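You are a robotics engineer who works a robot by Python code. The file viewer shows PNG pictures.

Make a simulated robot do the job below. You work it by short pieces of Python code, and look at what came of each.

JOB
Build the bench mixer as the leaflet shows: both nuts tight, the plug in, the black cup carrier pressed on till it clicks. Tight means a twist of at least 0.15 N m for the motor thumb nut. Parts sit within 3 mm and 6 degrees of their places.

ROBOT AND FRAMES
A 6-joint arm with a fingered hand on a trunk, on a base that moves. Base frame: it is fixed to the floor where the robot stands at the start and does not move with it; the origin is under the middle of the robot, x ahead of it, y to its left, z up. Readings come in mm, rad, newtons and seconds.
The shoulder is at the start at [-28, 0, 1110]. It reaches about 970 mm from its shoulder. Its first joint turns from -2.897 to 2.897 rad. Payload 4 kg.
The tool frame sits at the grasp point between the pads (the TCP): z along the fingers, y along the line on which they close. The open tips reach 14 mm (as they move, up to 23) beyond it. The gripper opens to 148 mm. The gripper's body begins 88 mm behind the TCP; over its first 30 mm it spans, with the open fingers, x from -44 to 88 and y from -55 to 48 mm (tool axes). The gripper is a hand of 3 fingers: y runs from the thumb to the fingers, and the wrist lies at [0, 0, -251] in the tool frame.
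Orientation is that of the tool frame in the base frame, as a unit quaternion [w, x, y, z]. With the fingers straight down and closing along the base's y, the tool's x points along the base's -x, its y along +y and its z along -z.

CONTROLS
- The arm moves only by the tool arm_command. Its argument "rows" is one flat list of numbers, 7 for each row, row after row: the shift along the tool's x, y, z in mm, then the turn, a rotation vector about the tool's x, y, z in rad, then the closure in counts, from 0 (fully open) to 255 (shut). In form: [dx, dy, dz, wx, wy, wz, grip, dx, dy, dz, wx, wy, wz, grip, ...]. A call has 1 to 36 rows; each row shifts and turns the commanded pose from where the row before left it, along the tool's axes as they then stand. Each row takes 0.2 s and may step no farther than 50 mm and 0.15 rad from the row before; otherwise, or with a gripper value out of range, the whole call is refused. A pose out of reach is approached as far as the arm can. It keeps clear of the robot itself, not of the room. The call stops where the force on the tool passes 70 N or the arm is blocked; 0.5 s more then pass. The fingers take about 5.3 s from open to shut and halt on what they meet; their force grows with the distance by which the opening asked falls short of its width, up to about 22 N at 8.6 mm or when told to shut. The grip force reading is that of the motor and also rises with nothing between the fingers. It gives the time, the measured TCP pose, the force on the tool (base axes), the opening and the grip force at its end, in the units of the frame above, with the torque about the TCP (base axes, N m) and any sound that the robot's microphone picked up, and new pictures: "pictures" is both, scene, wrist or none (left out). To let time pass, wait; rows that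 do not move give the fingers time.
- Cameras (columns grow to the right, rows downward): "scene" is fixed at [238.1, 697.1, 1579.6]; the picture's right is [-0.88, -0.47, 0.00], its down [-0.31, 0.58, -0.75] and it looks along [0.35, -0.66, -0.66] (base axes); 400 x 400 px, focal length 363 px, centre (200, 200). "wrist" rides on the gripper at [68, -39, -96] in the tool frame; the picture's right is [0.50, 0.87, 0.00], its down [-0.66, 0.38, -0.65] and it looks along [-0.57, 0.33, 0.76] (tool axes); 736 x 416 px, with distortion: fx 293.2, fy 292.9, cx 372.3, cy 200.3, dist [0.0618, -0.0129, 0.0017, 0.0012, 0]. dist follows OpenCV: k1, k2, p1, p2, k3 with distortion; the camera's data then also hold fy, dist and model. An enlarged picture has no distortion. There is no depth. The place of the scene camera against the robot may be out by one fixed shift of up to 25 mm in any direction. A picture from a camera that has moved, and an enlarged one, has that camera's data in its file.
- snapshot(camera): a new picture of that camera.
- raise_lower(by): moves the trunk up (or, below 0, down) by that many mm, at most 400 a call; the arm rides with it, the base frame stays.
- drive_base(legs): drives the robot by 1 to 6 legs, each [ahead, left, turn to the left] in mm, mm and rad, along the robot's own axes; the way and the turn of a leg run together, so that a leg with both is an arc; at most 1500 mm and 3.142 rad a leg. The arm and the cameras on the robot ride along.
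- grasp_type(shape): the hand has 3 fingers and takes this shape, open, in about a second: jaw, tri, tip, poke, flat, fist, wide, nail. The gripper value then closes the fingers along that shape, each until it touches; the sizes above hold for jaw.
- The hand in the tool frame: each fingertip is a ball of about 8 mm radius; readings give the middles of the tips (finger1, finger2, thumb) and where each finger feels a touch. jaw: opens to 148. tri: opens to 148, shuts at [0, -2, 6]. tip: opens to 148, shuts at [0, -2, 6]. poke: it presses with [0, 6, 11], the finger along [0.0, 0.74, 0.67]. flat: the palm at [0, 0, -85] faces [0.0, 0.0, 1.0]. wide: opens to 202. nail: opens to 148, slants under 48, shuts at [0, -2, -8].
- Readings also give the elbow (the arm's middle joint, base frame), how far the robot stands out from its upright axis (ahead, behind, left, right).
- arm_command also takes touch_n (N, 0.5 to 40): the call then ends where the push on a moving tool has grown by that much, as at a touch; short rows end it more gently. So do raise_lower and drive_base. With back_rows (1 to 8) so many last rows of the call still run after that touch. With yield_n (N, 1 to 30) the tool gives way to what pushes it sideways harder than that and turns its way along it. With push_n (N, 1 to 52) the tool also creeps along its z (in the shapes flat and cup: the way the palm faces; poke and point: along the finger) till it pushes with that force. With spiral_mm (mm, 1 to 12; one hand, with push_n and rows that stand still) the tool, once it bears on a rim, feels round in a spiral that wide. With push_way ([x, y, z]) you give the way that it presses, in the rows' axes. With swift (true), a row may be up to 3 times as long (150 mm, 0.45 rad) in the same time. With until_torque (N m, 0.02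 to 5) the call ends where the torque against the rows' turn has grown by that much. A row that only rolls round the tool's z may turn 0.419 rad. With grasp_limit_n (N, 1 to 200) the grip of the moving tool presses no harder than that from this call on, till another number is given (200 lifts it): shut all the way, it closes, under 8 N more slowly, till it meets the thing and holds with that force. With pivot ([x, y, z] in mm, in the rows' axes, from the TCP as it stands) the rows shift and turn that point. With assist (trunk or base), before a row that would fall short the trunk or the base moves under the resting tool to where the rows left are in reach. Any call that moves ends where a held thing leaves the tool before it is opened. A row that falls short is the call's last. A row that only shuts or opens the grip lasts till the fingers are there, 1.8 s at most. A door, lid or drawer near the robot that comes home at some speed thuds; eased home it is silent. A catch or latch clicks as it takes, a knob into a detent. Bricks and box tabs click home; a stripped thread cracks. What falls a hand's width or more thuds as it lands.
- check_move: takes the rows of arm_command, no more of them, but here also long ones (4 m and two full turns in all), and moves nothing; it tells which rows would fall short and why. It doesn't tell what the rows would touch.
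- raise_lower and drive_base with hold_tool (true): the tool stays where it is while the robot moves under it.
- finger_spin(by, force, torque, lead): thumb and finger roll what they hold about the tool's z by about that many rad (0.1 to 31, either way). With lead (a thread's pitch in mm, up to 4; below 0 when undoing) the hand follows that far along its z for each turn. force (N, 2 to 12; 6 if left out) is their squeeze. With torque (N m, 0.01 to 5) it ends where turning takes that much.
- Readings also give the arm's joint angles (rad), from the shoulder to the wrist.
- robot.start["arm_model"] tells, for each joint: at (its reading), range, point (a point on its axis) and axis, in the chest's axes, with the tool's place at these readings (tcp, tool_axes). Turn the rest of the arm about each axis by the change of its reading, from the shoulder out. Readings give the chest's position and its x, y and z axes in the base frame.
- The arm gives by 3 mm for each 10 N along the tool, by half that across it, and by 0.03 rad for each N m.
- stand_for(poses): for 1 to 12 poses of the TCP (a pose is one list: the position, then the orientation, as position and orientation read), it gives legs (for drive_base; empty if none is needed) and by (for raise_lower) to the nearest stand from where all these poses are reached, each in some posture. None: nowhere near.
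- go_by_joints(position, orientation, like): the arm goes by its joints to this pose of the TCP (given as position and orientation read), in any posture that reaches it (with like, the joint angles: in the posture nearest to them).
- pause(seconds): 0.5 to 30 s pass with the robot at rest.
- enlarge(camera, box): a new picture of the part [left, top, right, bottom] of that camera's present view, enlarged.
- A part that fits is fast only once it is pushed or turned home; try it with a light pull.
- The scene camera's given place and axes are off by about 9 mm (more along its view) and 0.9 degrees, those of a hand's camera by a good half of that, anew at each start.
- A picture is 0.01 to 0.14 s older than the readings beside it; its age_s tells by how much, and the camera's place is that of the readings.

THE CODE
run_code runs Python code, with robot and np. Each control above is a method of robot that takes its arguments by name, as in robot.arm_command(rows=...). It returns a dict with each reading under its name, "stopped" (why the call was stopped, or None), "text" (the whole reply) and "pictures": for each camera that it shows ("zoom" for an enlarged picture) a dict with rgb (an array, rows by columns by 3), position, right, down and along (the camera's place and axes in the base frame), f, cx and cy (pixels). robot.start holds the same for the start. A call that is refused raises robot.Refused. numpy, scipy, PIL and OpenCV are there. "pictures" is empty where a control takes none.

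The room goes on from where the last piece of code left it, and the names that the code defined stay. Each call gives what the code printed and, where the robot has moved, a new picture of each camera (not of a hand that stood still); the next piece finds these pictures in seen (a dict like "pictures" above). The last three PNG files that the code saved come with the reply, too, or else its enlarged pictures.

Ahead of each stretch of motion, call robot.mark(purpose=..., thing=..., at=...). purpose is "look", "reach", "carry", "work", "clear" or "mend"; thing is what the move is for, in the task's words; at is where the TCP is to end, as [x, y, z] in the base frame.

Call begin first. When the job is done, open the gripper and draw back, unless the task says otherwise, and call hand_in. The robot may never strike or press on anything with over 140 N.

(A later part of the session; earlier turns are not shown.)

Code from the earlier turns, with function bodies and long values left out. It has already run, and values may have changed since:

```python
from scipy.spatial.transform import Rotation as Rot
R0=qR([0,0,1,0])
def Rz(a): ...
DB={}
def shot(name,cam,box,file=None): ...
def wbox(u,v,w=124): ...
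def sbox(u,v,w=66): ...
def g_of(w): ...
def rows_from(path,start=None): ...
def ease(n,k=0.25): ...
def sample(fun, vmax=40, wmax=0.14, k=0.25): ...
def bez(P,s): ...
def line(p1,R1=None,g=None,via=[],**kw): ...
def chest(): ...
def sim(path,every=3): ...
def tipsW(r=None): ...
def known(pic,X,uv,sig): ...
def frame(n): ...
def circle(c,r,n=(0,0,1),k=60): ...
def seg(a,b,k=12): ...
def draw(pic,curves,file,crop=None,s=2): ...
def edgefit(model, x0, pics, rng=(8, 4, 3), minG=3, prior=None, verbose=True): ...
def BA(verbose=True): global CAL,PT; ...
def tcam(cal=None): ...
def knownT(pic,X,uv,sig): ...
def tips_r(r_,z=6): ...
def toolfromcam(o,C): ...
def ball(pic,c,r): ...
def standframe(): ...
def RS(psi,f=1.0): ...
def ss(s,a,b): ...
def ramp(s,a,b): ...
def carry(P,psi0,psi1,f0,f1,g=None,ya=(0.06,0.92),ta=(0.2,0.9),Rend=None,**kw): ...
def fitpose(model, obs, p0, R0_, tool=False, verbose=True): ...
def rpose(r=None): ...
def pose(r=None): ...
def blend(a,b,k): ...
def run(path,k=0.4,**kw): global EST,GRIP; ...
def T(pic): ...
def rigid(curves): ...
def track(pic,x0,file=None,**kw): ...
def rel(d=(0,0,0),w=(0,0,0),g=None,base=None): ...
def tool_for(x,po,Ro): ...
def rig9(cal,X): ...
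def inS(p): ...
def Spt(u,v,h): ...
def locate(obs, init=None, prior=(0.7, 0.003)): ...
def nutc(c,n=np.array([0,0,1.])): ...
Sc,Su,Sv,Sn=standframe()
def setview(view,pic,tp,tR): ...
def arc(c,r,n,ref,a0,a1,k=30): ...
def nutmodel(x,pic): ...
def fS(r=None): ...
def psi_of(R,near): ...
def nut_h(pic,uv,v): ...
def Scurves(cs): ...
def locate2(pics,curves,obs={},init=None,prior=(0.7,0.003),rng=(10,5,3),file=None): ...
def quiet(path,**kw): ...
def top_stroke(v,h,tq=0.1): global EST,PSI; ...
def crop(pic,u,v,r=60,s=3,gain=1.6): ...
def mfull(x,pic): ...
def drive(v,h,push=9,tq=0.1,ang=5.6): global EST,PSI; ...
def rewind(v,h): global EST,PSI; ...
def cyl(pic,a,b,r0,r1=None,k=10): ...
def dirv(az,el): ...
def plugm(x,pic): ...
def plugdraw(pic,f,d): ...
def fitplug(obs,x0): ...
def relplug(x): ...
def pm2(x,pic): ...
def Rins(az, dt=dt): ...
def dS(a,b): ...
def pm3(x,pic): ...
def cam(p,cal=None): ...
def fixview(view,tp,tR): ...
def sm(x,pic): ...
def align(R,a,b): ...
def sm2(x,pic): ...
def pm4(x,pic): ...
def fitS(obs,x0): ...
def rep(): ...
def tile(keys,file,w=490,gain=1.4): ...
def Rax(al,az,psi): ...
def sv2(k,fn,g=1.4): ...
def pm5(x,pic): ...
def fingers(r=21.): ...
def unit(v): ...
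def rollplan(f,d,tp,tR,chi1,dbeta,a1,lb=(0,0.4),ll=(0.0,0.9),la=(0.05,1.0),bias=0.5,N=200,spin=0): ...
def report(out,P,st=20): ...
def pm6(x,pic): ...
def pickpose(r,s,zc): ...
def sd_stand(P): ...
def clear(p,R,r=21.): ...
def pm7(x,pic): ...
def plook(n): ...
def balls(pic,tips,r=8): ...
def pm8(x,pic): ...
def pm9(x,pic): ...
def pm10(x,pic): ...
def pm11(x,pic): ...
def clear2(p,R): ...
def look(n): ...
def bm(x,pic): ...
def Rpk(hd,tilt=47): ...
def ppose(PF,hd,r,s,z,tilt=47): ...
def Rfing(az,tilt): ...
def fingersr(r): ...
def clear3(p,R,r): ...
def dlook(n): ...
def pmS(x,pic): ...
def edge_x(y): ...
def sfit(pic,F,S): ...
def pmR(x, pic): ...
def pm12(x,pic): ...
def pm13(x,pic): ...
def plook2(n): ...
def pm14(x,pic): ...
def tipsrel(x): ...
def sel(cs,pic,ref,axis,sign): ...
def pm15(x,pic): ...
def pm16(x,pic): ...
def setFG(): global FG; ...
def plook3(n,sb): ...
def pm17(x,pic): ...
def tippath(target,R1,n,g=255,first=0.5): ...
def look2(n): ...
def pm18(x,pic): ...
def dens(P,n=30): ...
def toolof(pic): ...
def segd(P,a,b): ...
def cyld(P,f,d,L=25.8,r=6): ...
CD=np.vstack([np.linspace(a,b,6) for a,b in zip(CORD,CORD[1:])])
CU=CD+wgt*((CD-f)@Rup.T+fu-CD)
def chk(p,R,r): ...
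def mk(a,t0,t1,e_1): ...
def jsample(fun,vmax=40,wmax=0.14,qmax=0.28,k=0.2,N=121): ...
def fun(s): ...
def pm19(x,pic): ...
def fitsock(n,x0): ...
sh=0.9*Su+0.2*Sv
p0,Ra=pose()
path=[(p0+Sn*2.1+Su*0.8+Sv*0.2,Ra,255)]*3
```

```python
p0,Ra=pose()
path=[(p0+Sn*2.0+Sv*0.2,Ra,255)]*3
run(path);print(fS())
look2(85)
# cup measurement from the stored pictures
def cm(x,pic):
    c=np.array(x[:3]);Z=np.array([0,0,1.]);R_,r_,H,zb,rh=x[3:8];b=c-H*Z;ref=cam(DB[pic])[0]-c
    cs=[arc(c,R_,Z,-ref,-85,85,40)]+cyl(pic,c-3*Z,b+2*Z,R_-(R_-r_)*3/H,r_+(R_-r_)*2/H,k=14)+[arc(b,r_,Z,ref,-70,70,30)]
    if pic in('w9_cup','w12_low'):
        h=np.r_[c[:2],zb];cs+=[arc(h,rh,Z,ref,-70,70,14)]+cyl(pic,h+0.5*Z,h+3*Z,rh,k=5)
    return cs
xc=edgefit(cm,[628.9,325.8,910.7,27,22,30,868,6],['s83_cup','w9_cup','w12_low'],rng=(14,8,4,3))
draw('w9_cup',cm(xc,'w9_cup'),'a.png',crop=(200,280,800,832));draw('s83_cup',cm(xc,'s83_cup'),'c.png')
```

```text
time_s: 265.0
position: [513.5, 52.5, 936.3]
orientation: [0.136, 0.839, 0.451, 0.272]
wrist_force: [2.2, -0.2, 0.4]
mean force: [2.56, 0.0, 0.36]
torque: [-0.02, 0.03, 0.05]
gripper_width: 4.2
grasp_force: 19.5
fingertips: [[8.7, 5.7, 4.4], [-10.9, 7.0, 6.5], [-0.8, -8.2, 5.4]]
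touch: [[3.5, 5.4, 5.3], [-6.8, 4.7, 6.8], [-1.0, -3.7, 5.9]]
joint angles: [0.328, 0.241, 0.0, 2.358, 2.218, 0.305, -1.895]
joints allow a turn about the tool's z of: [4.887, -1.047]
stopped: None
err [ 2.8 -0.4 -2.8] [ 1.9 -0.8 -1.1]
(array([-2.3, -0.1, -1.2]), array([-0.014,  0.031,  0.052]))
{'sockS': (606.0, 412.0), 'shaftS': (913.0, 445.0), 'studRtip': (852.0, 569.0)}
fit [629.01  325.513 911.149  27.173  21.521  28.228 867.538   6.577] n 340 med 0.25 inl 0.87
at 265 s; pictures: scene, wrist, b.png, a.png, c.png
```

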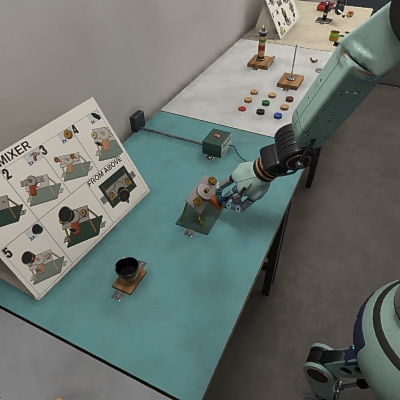

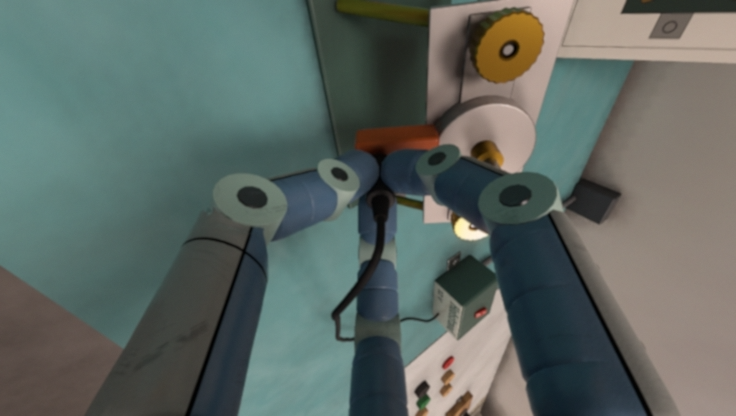

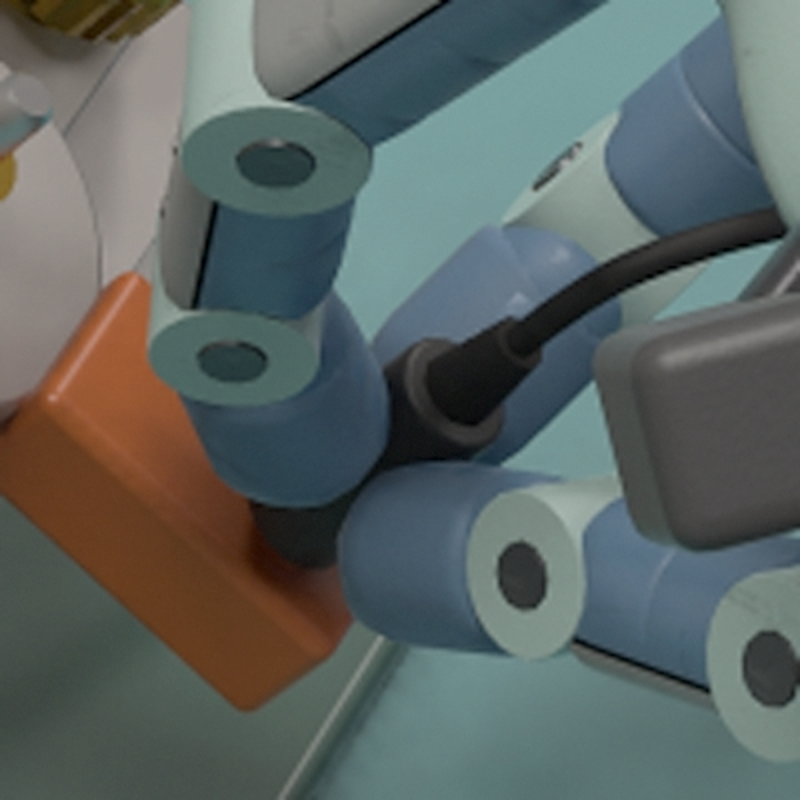

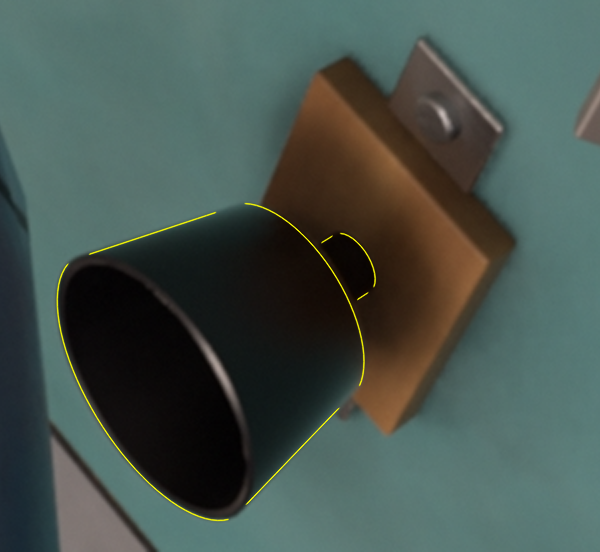

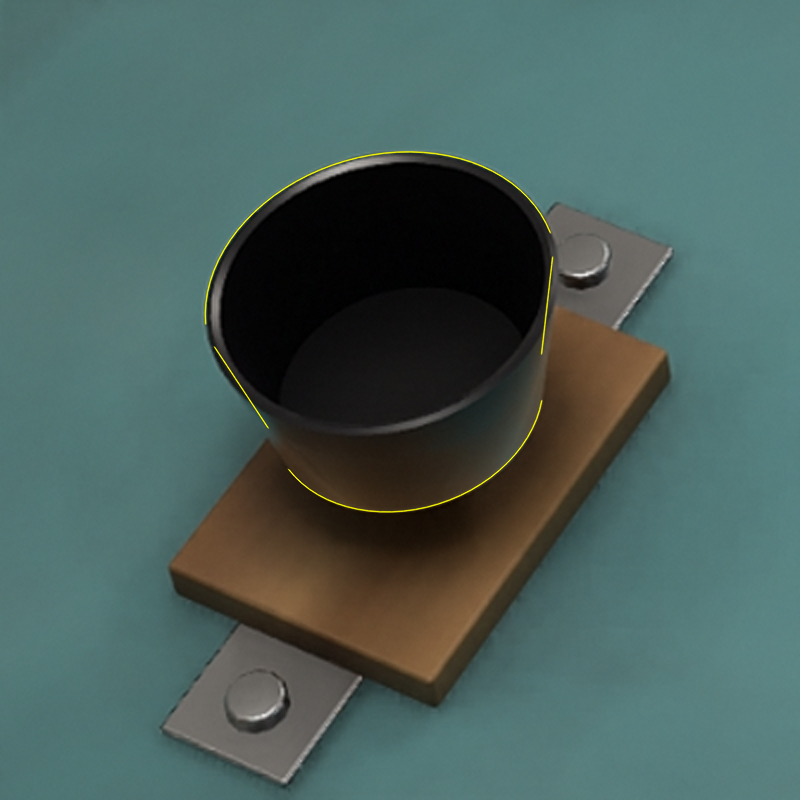

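```python
tp,tR=locate({'w85_all':{'studLtip':(938,126)}},init=rpose(),prior=(0.5,0.002))
print(tp,pose()[0])
CUP=xc[:3].copy();fP=Spt(50.4,0.6,16.6)
pcm=rpose()[0]+Sn*3.0+Su*1.0;Ra=pose()[1]
Rg=Rz(-148)@R0;pg=np.r_[CUP[:2],908.0]
Rv=align(Ra,np.array([0,0,1.]),np.array([0,0,-1.]))
tl=Rot.from_matrix(Rv@Ra.T).as_rotvec();roll=Rot.from_matrix(Rv.T@Rg).as_rotvec();print(roll)
def fun(s):
    R=Rot.from_rotvec(tl*ss(s,0.06,0.6)).as_matrix()@Ra@Rot.from_rotvec(roll*ss(s,0.3,0.85)).as_matrix()
    return bez([pcm,pcm+Sn*62,pcm+Sn*70+[10,0,30],np.r_[pg[0]-40,pg[1]-60,1010],pg+[0,0,95],pg],s),R,g_of(72)
path=[(pcm,Ra,g_of(22))]+jsample(fun,vmax=36,wmax=0.13,qmax=0.32)
CU2=CU-4.2*Sn
for i,(p,R,g) in enumerate(path):
    r=min(44,19+2.8*i)
    Fs=[np.vstack([np.linspace(p+R@x,p+R@y,8) for x,y in zip(F,F[1:])]) for F in fingersr(r)];A=np.vstack(Fs)
    print(i,p.round(0),'plug',(cyld(A,fP,-Sn,L=37).min()-9).round(0),'cord',[(np.linalg.norm(A[:,None]-C[None],axis=2).min()-10.8).round(0) for C in(CU2,CD)],'stand',min(clear3(p,R,r)[0]),'cup',(cyld(A,np.r_[CUP[:2],880],np.array([0,0,-1.]),L=31.5,r=27.3).min()-9).round(0))
sim(path,1)
print(robot.check_move(rows=rows_from(path,start=(pcm,Ra)))['text'])
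```

```text
loc [-0.08  0.54 -0.33] [-0.3  0.2  0.4] [-0.4 -0.6 -0.2  1.1 -0.7 -0.1  0.1  0.2]
[513.421  53.04  935.969] [511.818  52.745 937.98 ]
[0.    0.    0.429]
0 [511.  52. 938.] plug 3.0 cord [np.float64(9.0), np.float64(14.0)] stand 10.3 cup 245.0
1 [506.  52. 946.] plug 6.0 cord [np.float64(9.0), np.float64(10.0)] stand 20.0 cup 248.0
2 [498.  54. 961.] plug 9.0 cord [np.float64(5.0), np.float64(8.0)] stand 29.4 cup 252.0
3 [495.  57. 970.] plug 14.0 cord [np.float64(4.0), np.float64(12.0)] stand 34.4 cup 252.0
4 [494.  60. 976.] plug 18.0 cord [np.float64(6.0), np.float64(14.0)] stand 38.0 cup 249.0
5 [495.  64. 980.] plug 21.0 cord [np.float64(9.0), np.float64(16.0)] stand 40.9 cup 245.0
6 [495.  69. 984.] plug 23.0 cord [np.float64(11.0), np.float64(18.0)] stand 44.1 cup 240.0
7 [497.  75. 988.] plug 25.0 cord [np.float64(14.0), np.float64(20.0)] stand 48.6 cup 233.0
8 [501.  86. 994.] plug 27.0 cord [np.float64(17.0), np.float64(24.0)] stand 51.0 cup 221.0
9 [ 512.  109. 1000.] plug 34.0 cord [np.float64(29.0), np.float64(35.0)] stand 48.2 cup 198.0
10 [ 526.  138. 1004.] plug 52.0 cord [np.float64(52.0), np.float64(58.0)] stand 54.3 cup 171.0
11 [ 542.  169. 1005.] plug 79.0 cord [np.float64(81.0), np.float64(86.0)] stand 52.5 cup 143.0
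12 [ 558.  199. 1003.] plug 108.0 cord [np.float64(111.0), np.float64(116.0)] stand 60.9 cup 117.0
13 [ 574.  229. 1000.] plug 137.0 cord [np.float64(141.0), np.float64(145.0)] stand 80.4 cup 93.0
14 [590. 259. 993.] plug 166.0 cord [np.float64(170.0), np.float64(173.0)] stand 105.0 cup 74.0
15 [606. 287. 981.] plug 193.0 cord [np.float64(198.0), np.float64(201.0)] stand 127.6 cup 56.0
16 [620. 311. 961.] plug 215.0 cord [np.float64(221.0), np.float64(224.0)] stand 145.6 cup 35.0
17 [627. 323. 936.] plug 222.0 cord [np.float64(229.0), np.float64(233.0)] stand 152.3 cup 15.0
18 [629. 325. 918.] plug 222.0 cord [np.float64(231.0), np.float64(234.0)] stand 152.6 cup 8.0
19 [629. 326. 908.] plug 220.0 cord [np.float64(231.0), np.float64(234.0)] stand 152.4 cup 8.0
0 [511.  52. 938.] [ 0.33  0.23  0.    2.37  2.22  0.31 -1.9 ] 0.0 0.2 0.01
1 [506.  52. 946.] [ 0.34  0.2   0.    2.38  2.16  0.3  -1.85] 0.0 0.19 0.06
2 [498.  54. 961.] [ 0.35  0.15  0.    2.39  2.01  0.28 -1.7 ] 0.0 0.17 0.14
3 [495.  57. 970.] [ 0.33  0.12  0.    2.38  1.78  0.24 -1.45] 0.0 0.19 0.25
4 [494.  60. 976.] [ 0.32  0.1   0.    2.36  1.48  0.22 -1.14] 0.0 0.21 0.31
5 [495.  64. 980.] [ 0.3   0.09  0.    2.33  1.19  0.21 -0.84] 0.0 0.23 0.31
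6 [495.  69. 984.] [ 0.28  0.08  0.    2.31  0.9   0.23 -0.53] 0.0 0.26 0.31
7 [497.  75. 988.] [ 0.26  0.08  0.    2.27  0.61  0.27 -0.22] 0.0 0.3 0.31
8 [501.  86. 994.] [0.21 0.09 0.   2.21 0.33 0.36 0.09] 0.0 0.36 0.31
9 [ 512.  109. 1000.] [0.13 0.13 0.   2.08 0.12 0.53 0.37] 0.0 0.48 0.29
10 [ 526.  138. 1004.] [0.05 0.2  0.   1.94 0.03 0.71 0.57] 0.0 0.63 0.2
11 [ 542.  169. 1005.] [-0.02  0.28  0.    1.8  -0.    0.86  0.73] 0.0 0.76 0.16
12 [ 558.  199. 1003.] [-0.08  0.35  0.    1.69 -0.02  0.95  0.87] 0.0 0.87 0.14
13 [ 574.  229. 1000.] [-0.14  0.4   0.    1.61 -0.02  0.98  1.01] 0.0 0.96 0.13
14 [590. 259. 993.] [-0.19  0.46  0.    1.53 -0.03  1.01  1.13] 0.0 1.0 0.13
15 [606. 287. 981.] [-0.24  0.53  0.    1.44 -0.04  1.02  1.24] 0.0 0.98 0.11
16 [620. 311. 961.] [-0.27  0.61  0.    1.37 -0.05  1.02  1.3 ] 0.0 0.98 0.08
17 [627. 323. 936.] [-0.28  0.67  0.    1.34 -0.05  1.    1.32] 0.0 1.01 0.06
18 [629. 325. 918.] [-0.29  0.7   0.    1.33 -0.05  0.97  1.32] 0.0 1.04 0.03
19 [629. 326. 908.] [-0.29  0.71  0.    1.34 -0.05  0.95  1.32] 0.0 1.05 0.02
every row is in reach
fingertips at the last pose, as now bent (base frame): [[641.0, 327.0, 904.0], [624.0, 315.0, 902.0], [626.0, 334.0, 902.0]]
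at 265 s; pictures: scene, wrist
```

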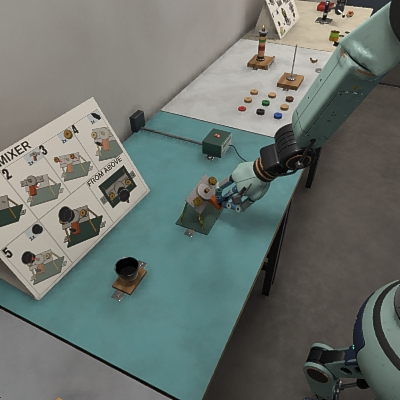

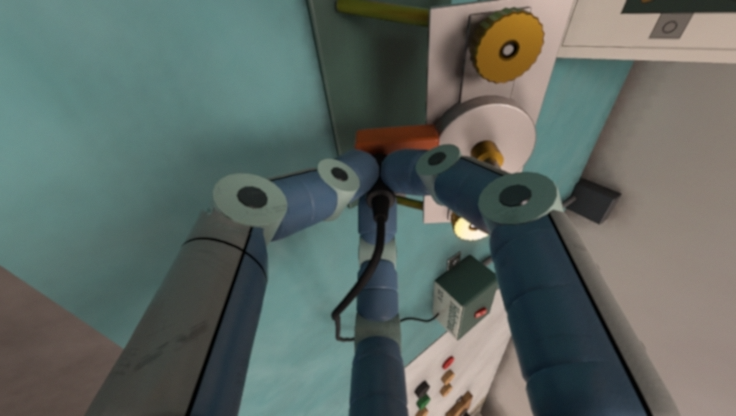

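```python
shot('s85c_z','scene',sbox(240,185,90));sv2('s85c_z','a.png')
shot('w85_c','wrist',[150,120,686,416]);fixview('w85',tp,tR);
draw('w85_c',[(CU2,(255,255,0)),(CD,(255,0,0))],'b.png');draw('s85c_z',[(CU2,(255,255,0)),(CD,(255,0,0))],'c.png')
```

```text
at 265 s; pictures: a.png, b.png, c.png
```

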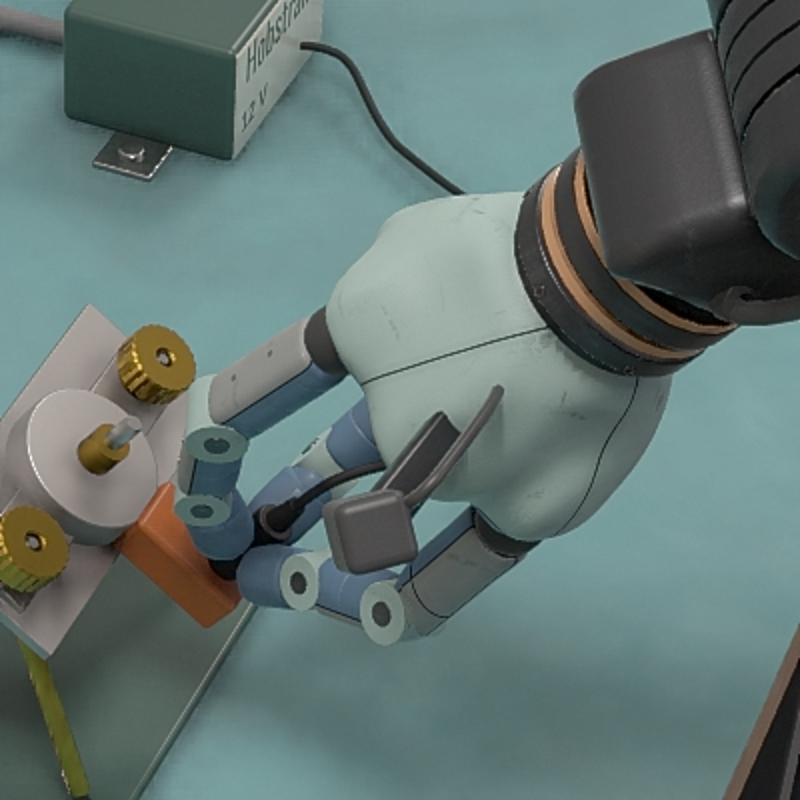

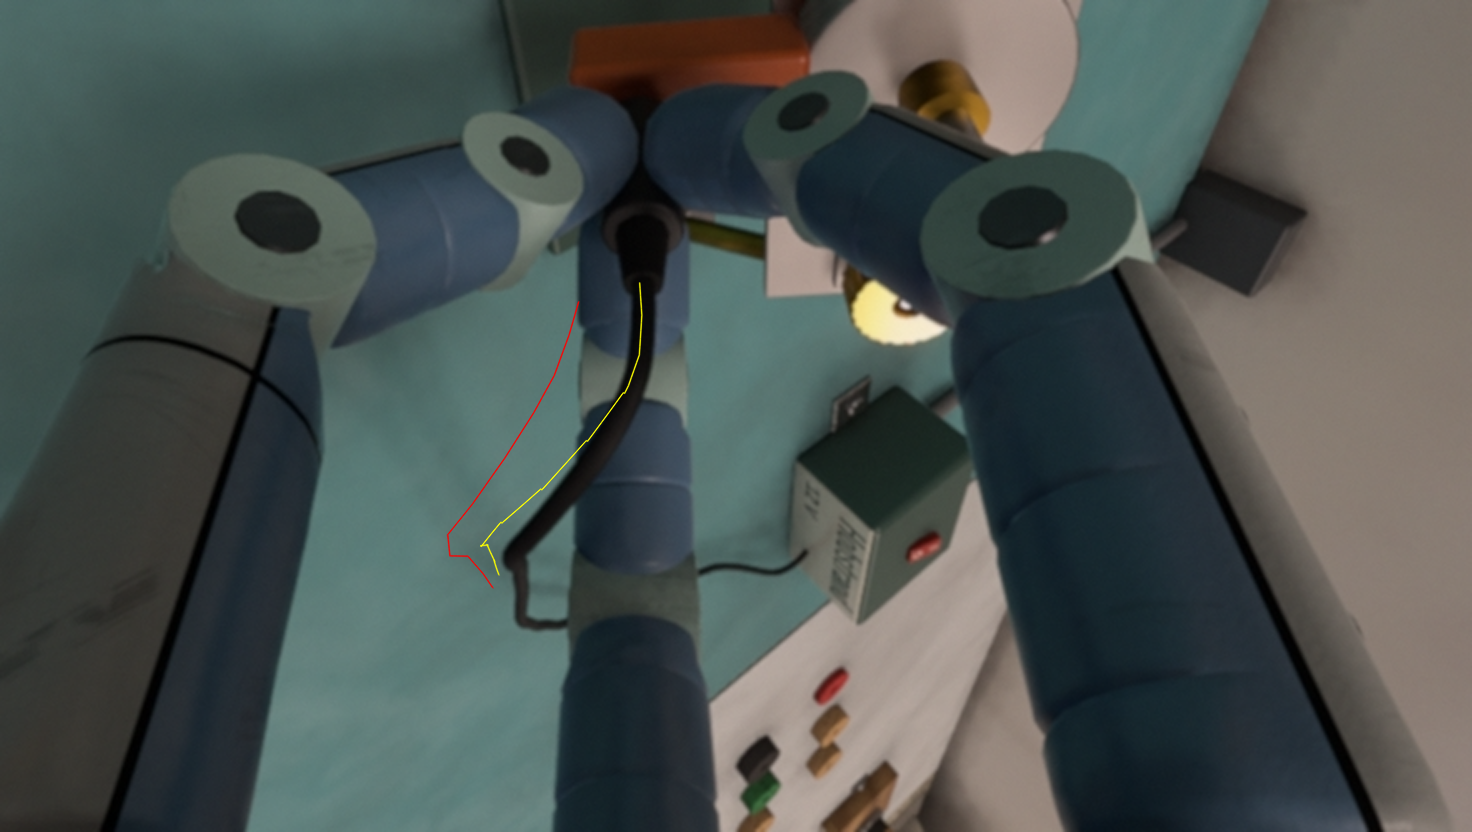

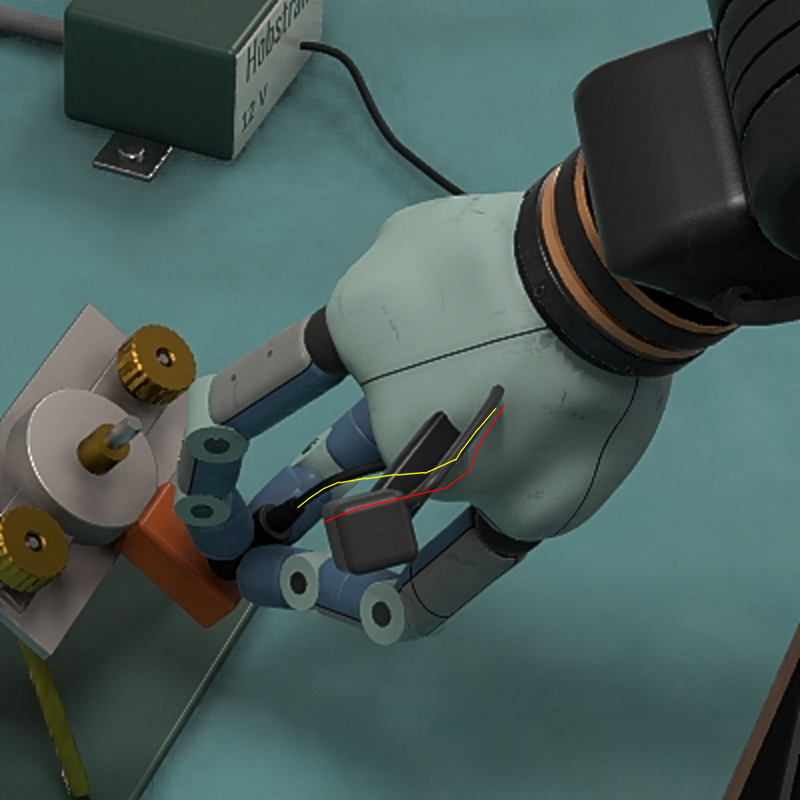

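```python
CU3=CU2+np.clip(np.arange(len(CU2))/18,0,1)[:,None]*(-3.5*Su+2*Sn)
def fun(s):
    R=Rot.from_rotvec(tl*ss(s,0.06,0.6)).as_matrix()@Ra@Rot.from_rotvec(roll*ss(s,0.0,0.5)).as_matrix()
    return bez([pcm,pcm+Sn*60-Su*10,pcm+Sn*68+[14,0,34],np.r_[pg[0]-40,pg[1]-60,1005],pg+[0,0,95],pg],s),R,g_of(72)
path=[(pcm,Ra,g_of(23))]+jsample(fun,vmax=34,wmax=0.13,qmax=0.32)
ok=True
for i,(p,R,g) in enumerate(path):
    r=min(44,19.5+2.6*i)
    Fs=[np.vstack([np.linspace(p+R@x,p+R@y,8) for x,y in zip(F,F[1:])]) for F in fingersr(r)];A=np.vstack(Fs)
    c=[float((cyld(A,fP,-Sn,L=37).min()-9).round(0)),float((np.linalg.norm(A[:,None]-CU3[None],axis=2).min()-10.8).round(0)),min(clear3(p,R,r)[0]),float((cyld(A,np.r_[CUP[:2],880],np.array([0,0,-1.]),L=31.5,r=27.3).min()-9).round(0))]
    print(i,p.round(0),c);ok&=min(c)>=3
sim(path,3)
if ok:
    robot.mark(purpose='clear',thing='plug',at=[float(v) for v in pcm])
    EST=(pcm,Ra);run(path[:1])
    robot.mark(purpose='reach',thing='black cup carrier',at=[float(v) for v in pg])
    run(path[1:],k=0.7)
    shot('w86_y','wrist',wbox(375,170,420));shot('s86_z','scene',sbox(128,268,56));shot('s86_p','scene',sbox(224,190,60));fixview('w86',*pose())
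    sv2('w86_y','a.png');sv2('s86_z','b.png');sv2('s86_p','c.png')
```

```text
0 [511.  52. 938.] [3.0, 6.0, 10.3, 244.0]
1 [507.  52. 947.] [6.0, 7.0, 19.4, 247.0]
2 [502.  53. 960.] [8.0, 6.0, 25.1, 252.0]
3 [500.  56. 969.] [13.0, 4.0, 29.3, 252.0]
4 [499.  59. 976.] [17.0, 4.0, 32.8, 251.0]
5 [499.  62. 980.] [19.0, 5.0, 35.4, 248.0]
6 [500.  66. 984.] [22.0, 6.0, 37.9, 245.0]
7 [501.  71. 988.] [23.0, 7.0, 40.9, 241.0]
8 [504.  79. 992.] [25.0, 8.0, 45.1, 235.0]
9 [509.  92. 997.] [28.0, 12.0, 47.7, 222.0]
10 [ 518.  114. 1002.] [36.0, 28.0, 46.1, 200.0]
11 [ 532.  143. 1005.] [57.0, 55.0, 54.7, 173.0]
12 [ 547.  173. 1005.] [84.0, 85.0, 58.6, 145.0]
13 [ 562.  203. 1002.] [113.0, 115.0, 67.3, 119.0]
14 [578. 233. 998.] [141.0, 144.0, 85.7, 94.0]
15 [593. 262. 990.] [169.0, 173.0, 108.9, 72.0]
16 [608. 290. 978.] [196.0, 200.0, 129.8, 53.0]
17 [621. 313. 958.] [216.0, 222.0, 146.7, 33.0]
18 [627. 323. 935.] [222.0, 229.0, 152.4, 14.0]
19 [629. 325. 917.] [222.0, 231.0, 152.6, 8.0]
20 [629. 326. 908.] [220.0, 231.0, 152.4, 8.0]
0 [511.  52. 938.] [ 0.33  0.23  0.    2.37  2.22  0.31 -1.9 ] 0.0 0.2 0.01
3 [500.  56. 969.] [ 0.33  0.13  0.    2.37  1.82  0.25 -1.43] 0.0 0.19 0.25
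6 [500.  66. 984.] [ 0.29  0.09  0.    2.3   1.    0.22 -0.47] 0.0 0.26 0.32
9 [509.  92. 997.] [0.19 0.1  0.   2.16 0.25 0.41 0.48] 0.0 0.41 0.32
12 [ 547.  173. 1005.] [-0.03  0.3   0.    1.77 -0.01  0.88  1.05] 0.0 0.79 0.13
15 [593. 262. 990.] [-0.2   0.48  0.    1.51 -0.03  1.01  1.22] 0.0 1.0 0.08
18 [627. 323. 935.] [-0.28  0.67  0.    1.34 -0.05  1.    1.32] 0.0 1.01 0.05
20 [629. 326. 908.] [-0.29  0.71  0.    1.34 -0.05  0.95  1.32] 0.0 1.05 0.02
time_s: 266.1
position: [512.1, 52.8, 939.5]
orientation: [0.136, 0.839, 0.451, 0.273]
wrist_force: [-0.2, 0.5, -0.3]
mean force: [0.96, -0.04, -1.92]
torque: [-0.01, -0.01, -0.04]
gripper_width: 23.4
grasp_force: 0.0
fingertips: [[16.9, 10.6, 6.5], [-16.3, 8.9, 5.3], [0.2, -19.2, 6.1]]
joint angles: [0.33, 0.236, 0.0, 2.36, 2.213, 0.305, -1.892]
joints allow a turn about the tool's z of: [4.887, -1.047]
stopped: None
err [1.2 0.4 1.3] [ 2.1 -2.1 -0.4]
time_s: 270.6
position: [630.0, 326.5, 906.9]
orientation: [0.0, 0.961, 0.277, 0.002]
wrist_force: [0.2, 0.4, 0.3]
torque: [-0.03, 0.01, -0.01]
gripper_width: 71.6
grasp_force: 0.1
fingertips: [[38.1, 22.2, 5.8], [-38.3, 22.8, 5.7], [0.6, -44.0, 7.0]]
joint angles: [-0.286, 0.716, 0.0, 1.332, -0.051, 0.949, 1.321]
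joints allow a turn about the tool's z of: [1.571, -4.189]
stopped: None
err [ 1.   1.  -1.1] [ 1.1 -3.8  2.8]
at 271 s; pictures: scene, wrist, a.png, b.png, c.png
```

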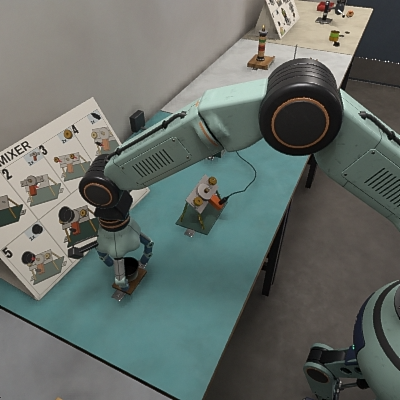

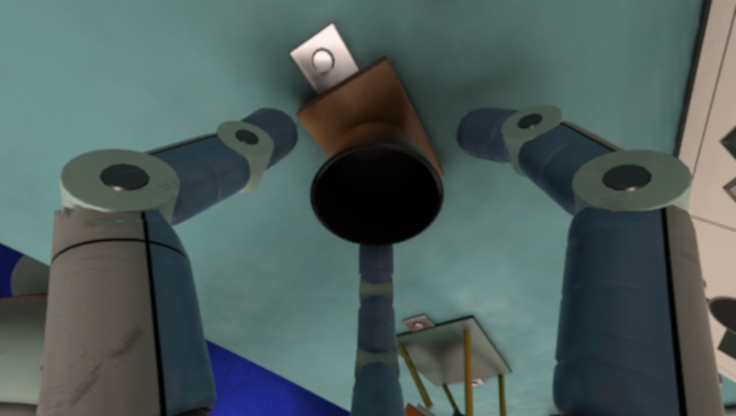

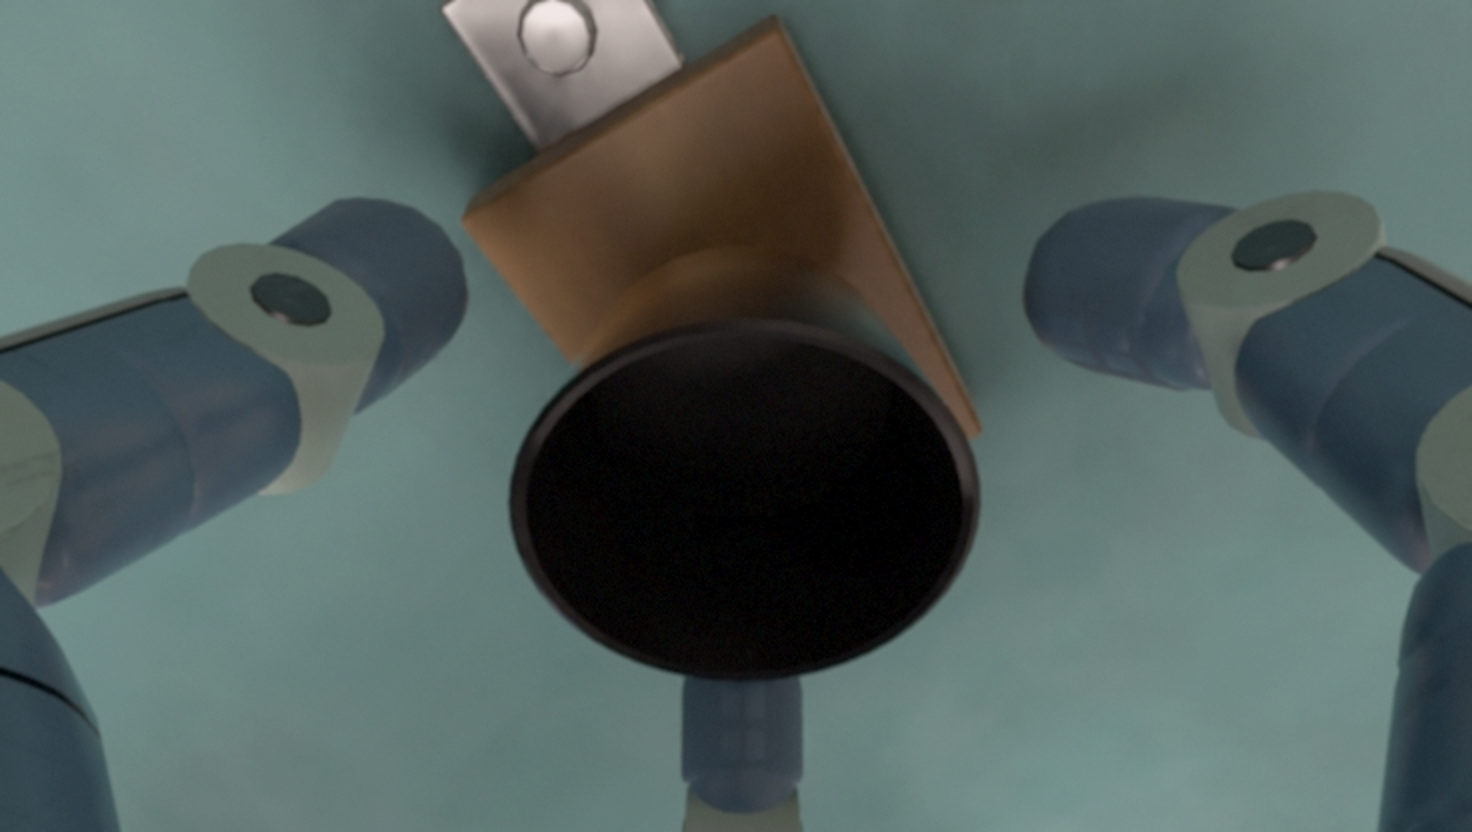

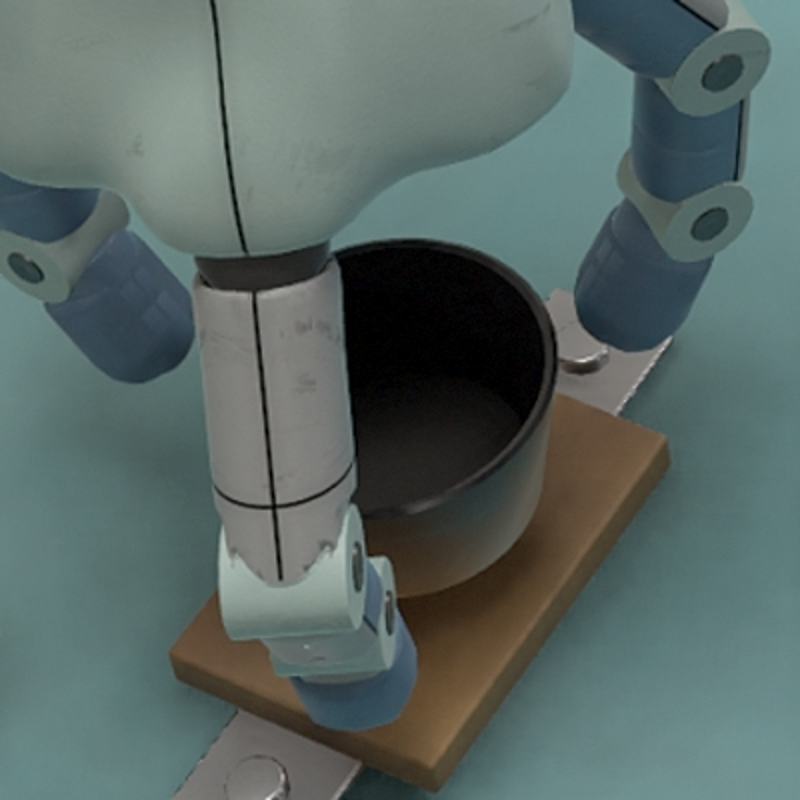

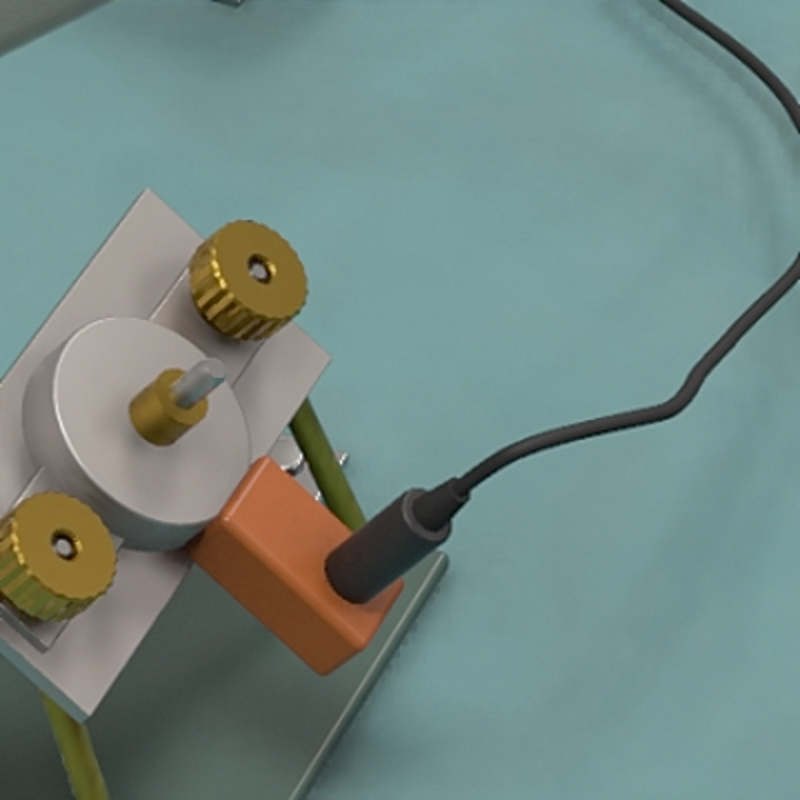

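```python
tp,tR=pose();Z=np.array([0,0,1.])
def cm2(x,pic):
    c=np.array(x[:3]);ref=cam(DB[pic])[0]-c
    return [arc(c,27.17,Z,-ref,-115,115,70),arc(c-28.23*Z,21.52,Z,ref,-50,50,24)]
y=edgefit(cm2,CUP,['w86_y'],rng=(10,5,3),minG=1.5)
print(y-CUP,tR.T@(y-tp))
draw('w86_y',cm2(y,'w86_y'),'a.png',crop=(400,150,1100,750))
```

```text
fit [628.603 323.584 910.658] n 89 med 0.01 inl 1.0
[-0.407 -1.929 -0.49 ] [-2.315  1.637 -3.433]
at 271 s; pictures: a.png
```

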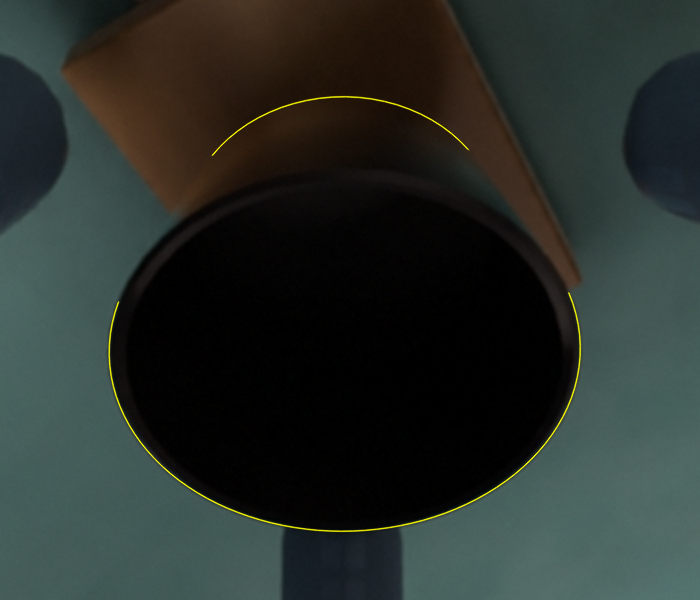

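```python
p0,Ra=pose();p1=p0+[-0.9,-1.9,0.3]
path=[(p0+(p1-p0)*0.5,Ra,g_of(66)),(p1,Rg,g_of(60)),(p1,Rg,255),(p1,Rg,255)]
run(path,grasp_limit_n=22)
shot('w87_y','wrist',wbox(375,170,420));shot('s87_z','scene',sbox(128,268,56));fixview('w87',*pose())
sv2('w87_y','a.png');sv2('s87_z','b.png')
tp,tR=pose();y=edgefit(cm2,CUP,['w87_y'],rng=(10,5,3),minG=1.5);print(tR.T@(y-tp))
```

```text
time_s: 272.1
position: [628.2, 323.9, 907.0]
orientation: [0.0, 0.961, 0.277, 0.002]
wrist_force: [-0.4, 0.3, 0.4]
mean force: [0.16, -0.37, 0.67]
torque: [-0.02, 0.02, -0.01]
gripper_width: 50.0
grasp_force: 22.2
fingertips: [[24.2, 14.7, 4.4], [-25.5, 14.0, 3.8], [0.1, -31.5, 5.1]]
touch: [[21.6, 12.1, 2.9], [-21.4, 11.0, 4.8], [0.3, -27.9, 4.4]]
joint angles: [-0.283, 0.71, 0.0, 1.34, -0.051, 0.946, 1.316]
joints allow a turn about the tool's z of: [1.571, -4.189]
stopped: None
err [-0.6 -0.4 -0.5] [ 1.1 -3.8  2.8]
fit [627.967 324.958 911.984] n 91 med 0.47 inl 0.91
[-0.064 -1.005 -4.666]
at 272 s; pictures: scene, wrist, a.png, b.png
```

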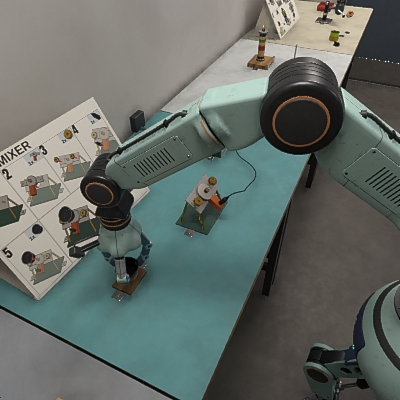

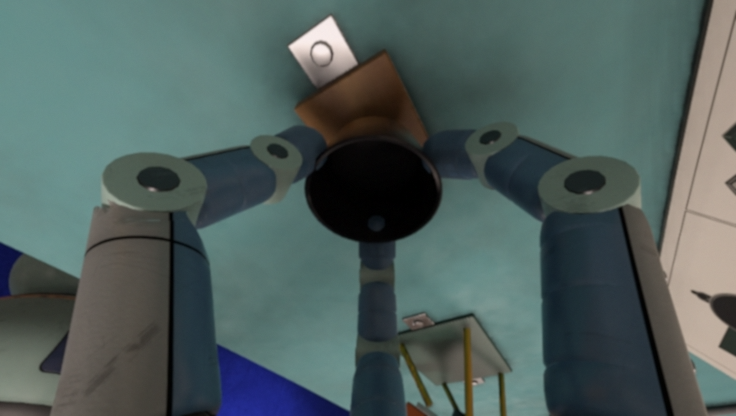

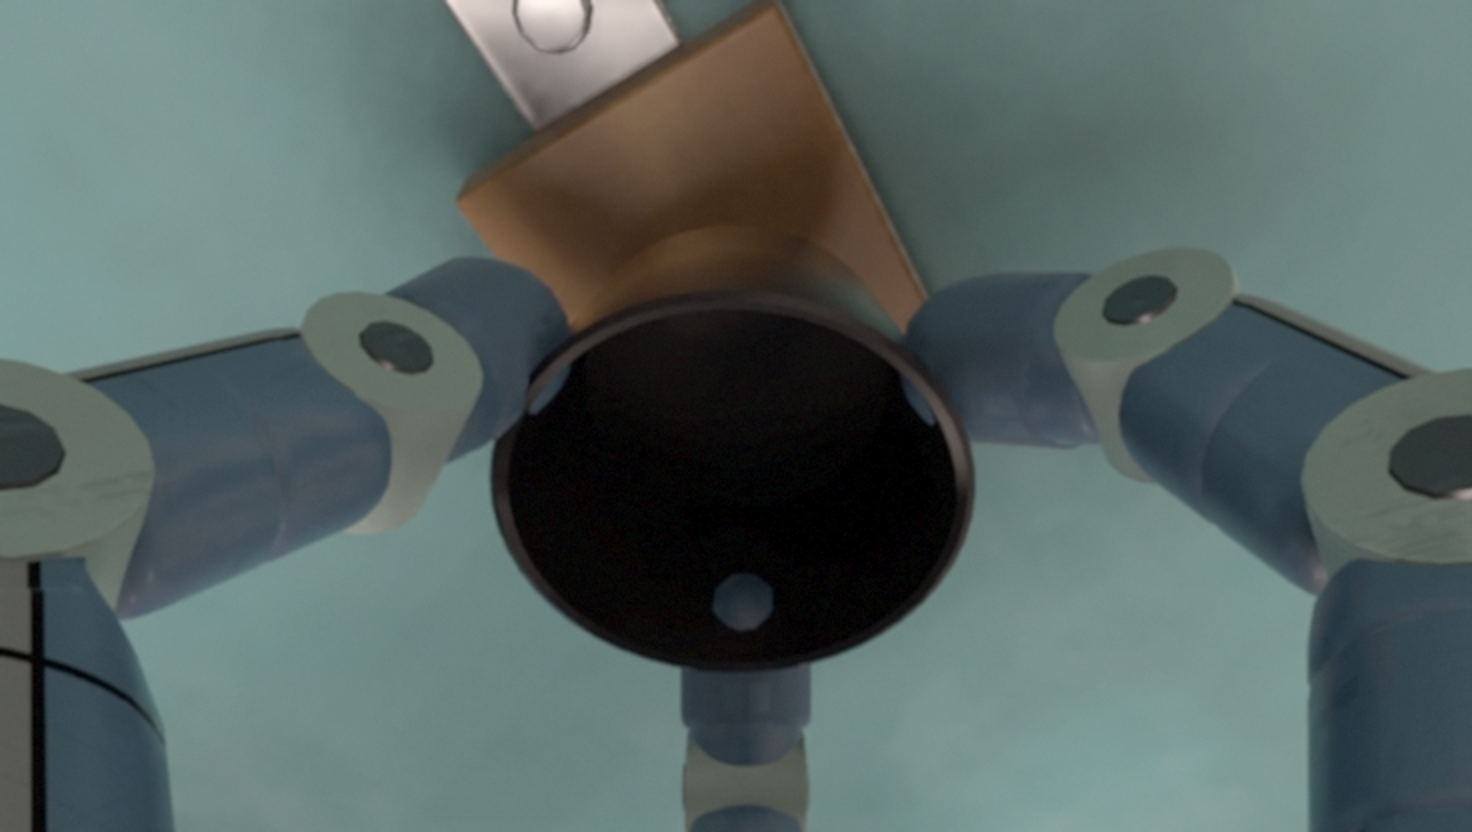

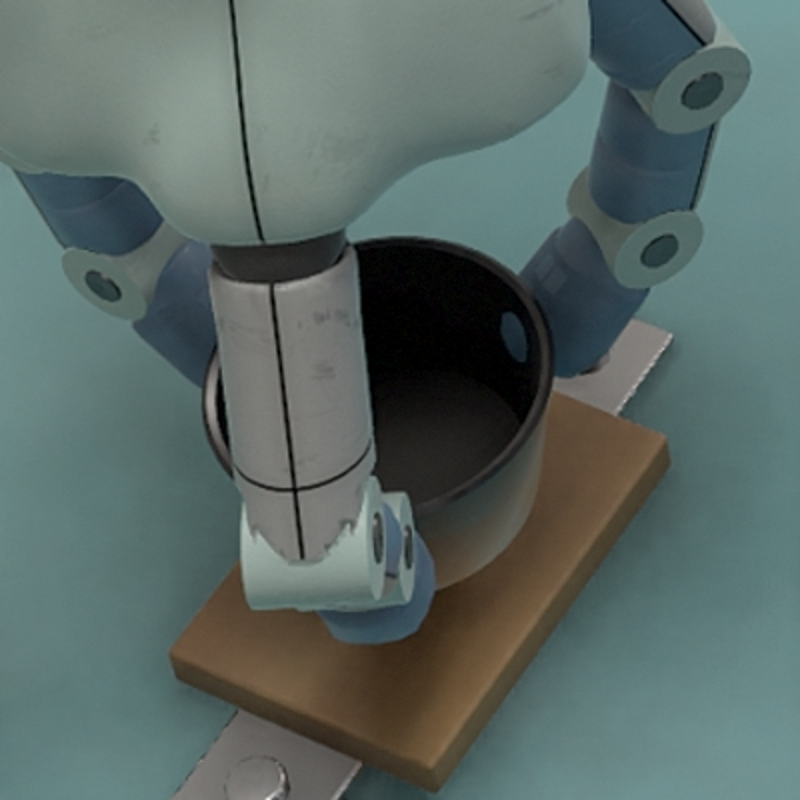

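```python
Ct=tR.T@(y-tp);at=np.array([0,0,1.]);HL=43.6
R1=RS(-150);p1=Spt(0.8,1.05,33.6+31)-R1@(Ct+HL*at);print(p1)
p0,Ra=pose();w=Rot.from_matrix(R1@Ra.T).as_rotvec();pl=p0+[0,0,26]
def fun(s):
    return bez([pl,pl+[0,0,70],np.r_[560,150,1045],p1+Sn*30,p1],s),Rot.from_rotvec(w*ss(s,0.35,1.0)).as_matrix()@Ra,255
path=[(p0+[0,0,h],Ra,255) for h in(3,9,17,26)]+jsample(fun,vmax=30,wmax=0.1,qmax=0.28)
for i,(p,R,g) in enumerate(path):
    hb=p+R@(Ct+HL*at);A=circle(p+R@(Ct+28*at),22,R[:,2])
    print(i,p.round(0),(sd_stand([hb])[0]-6.5).round(0),sd_stand(A).min().round(0),np.linalg.norm(A[:,None]-CU3[None],axis=2).min().round(0))
sim(path,1)
print(robot.check_move(rows=rows_from(path))['text'])
pe=Spt(0.8,1.05,14)-R1@(Ct+HL*at)
sim(path+[(p1+(pe-p1)*s,R1,255) for s in (0.25,.5,.75,1)],100)
```

```text
[ 517.375   51.103 1018.426]
0 [629. 324. 910.] 221.0 202.0 285.0
1 [629. 324. 916.] 219.0 200.0 283.0
2 [629. 324. 924.] 217.0 199.0 282.0
3 [629. 324. 933.] 215.0 197.0 281.0
4 [628. 323. 942.] 212.0 194.0 278.0
5 [625. 316. 957.] 202.0 185.0 270.0
6 [618. 299. 975.] 183.0 167.0 251.0
7 [609. 276. 990.] 159.0 145.0 227.0
8 [ 598.  252. 1002.] 135.0 123.0 202.0
9 [ 587.  226. 1012.] 112.0 102.0 176.0
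10 [ 576.  201. 1019.] 90.0 83.0 151.0
11 [ 564.  175. 1025.] 68.0 67.0 126.0
12 [ 552.  148. 1030.] 51.0 59.0 102.0
13 [ 541.  122. 1033.] 44.0 61.0 79.0
14 [ 531.  100. 1034.] 47.0 58.0 62.0
15 [ 523.   81. 1033.] 42.0 56.0 49.0
16 [ 518.   68. 1031.] 37.0 56.0 42.0
17 [ 515.   60. 1029.] 34.0 57.0 37.0
18 [ 515.   55. 1026.] 32.0 56.0 33.0
19 [ 515.   52. 1022.] 29.0 54.0 30.0
20 [ 517.   51. 1018.] 24.0 50.0 28.0
0 [629. 324. 910.] [-0.28  0.71  0.    1.34 -0.05  0.95  1.32] 0.0 1.05 0.01
1 [629. 324. 916.] [-0.28  0.7   0.    1.34 -0.05  0.96  1.32] 0.0 1.04 0.01
2 [629. 324. 924.] [-0.28  0.69  0.    1.33 -0.05  0.98  1.32] 0.0 1.03 0.02
3 [629. 324. 933.] [-0.28  0.68  0.    1.33 -0.05  1.    1.32] 0.0 1.01 0.02
4 [628. 323. 942.] [-0.28  0.66  0.    1.33 -0.05  1.01  1.32] 0.0 1.0 0.02
5 [625. 316. 957.] [-0.27  0.63  0.    1.34 -0.05  1.03  1.3 ] 0.0 0.98 0.03
6 [618. 299. 975.] [-0.25  0.58  0.    1.38 -0.04  1.04  1.28] 0.0 0.96 0.05
7 [609. 276. 990.] [-0.22  0.52  0.    1.43 -0.04  1.04  1.24] 0.0 0.96 0.06
8 [ 598.  252. 1002.] [-0.18  0.47  0.    1.49 -0.03  1.04  1.2 ] 0.0 0.97 0.06
9 [ 587.  226. 1012.] [-0.13  0.42  0.    1.54 -0.02  1.03  1.15] 0.0 0.98 0.06
10 [ 576.  201. 1019.] [-0.09  0.36  0.    1.62 -0.02  0.99  1.1 ] 0.0 0.95 0.08
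11 [ 564.  175. 1025.] [-0.03  0.29  0.    1.72 -0.01  0.91  1.05] 0.0 0.85 0.1
12 [ 552.  148. 1030.] [0.02 0.22 0.   1.83 0.02 0.8  0.98] 0.0 0.74 0.11
13 [ 541.  122. 1033.] [0.09 0.14 0.   1.94 0.07 0.66 0.87] 0.0 0.62 0.14
14 [ 531.  100. 1034.] [0.16 0.09 0.   2.05 0.18 0.52 0.72] 0.0 0.51 0.15
15 [ 523.   81. 1033.] [0.23 0.04 0.   2.15 0.37 0.4  0.48] 0.0 0.42 0.24
16 [ 518.   68. 1031.] [0.28 0.03 0.   2.21 0.61 0.32 0.21] 0.0 0.35 0.27
17 [ 515.   60. 1029.] [ 0.31  0.02  0.    2.25  0.86  0.29 -0.06] 0.0 0.31 0.27
18 [ 515.   55. 1026.] [ 0.33  0.03  0.    2.28  1.09  0.27 -0.3 ] 0.0 0.29 0.24
19 [ 515.   52. 1022.] [ 0.34  0.04  0.    2.29  1.24  0.27 -0.46] 0.0 0.27 0.16
20 [ 517.   51. 1018.] [ 0.34  0.05  0.    2.29  1.32  0.26 -0.54] 0.0 0.27 0.08
every row is in reach
fingertips at the last pose, as now bent (base frame): [[543.0, 52.0, 1033.0], [509.0, 26.0, 1008.0], [506.0, 79.0, 1006.0]]
0 [629. 324. 910.] [-0.28  0.71  0.    1.34 -0.05  0.95  1.32] 0.0 1.05 0.01
24 [547.  52. 977.] [ 0.31  0.19  0.    2.24  1.7   0.23 -0.91] 0.0 0.33 0.09
at 272 s; pictures: scene, wrist
```

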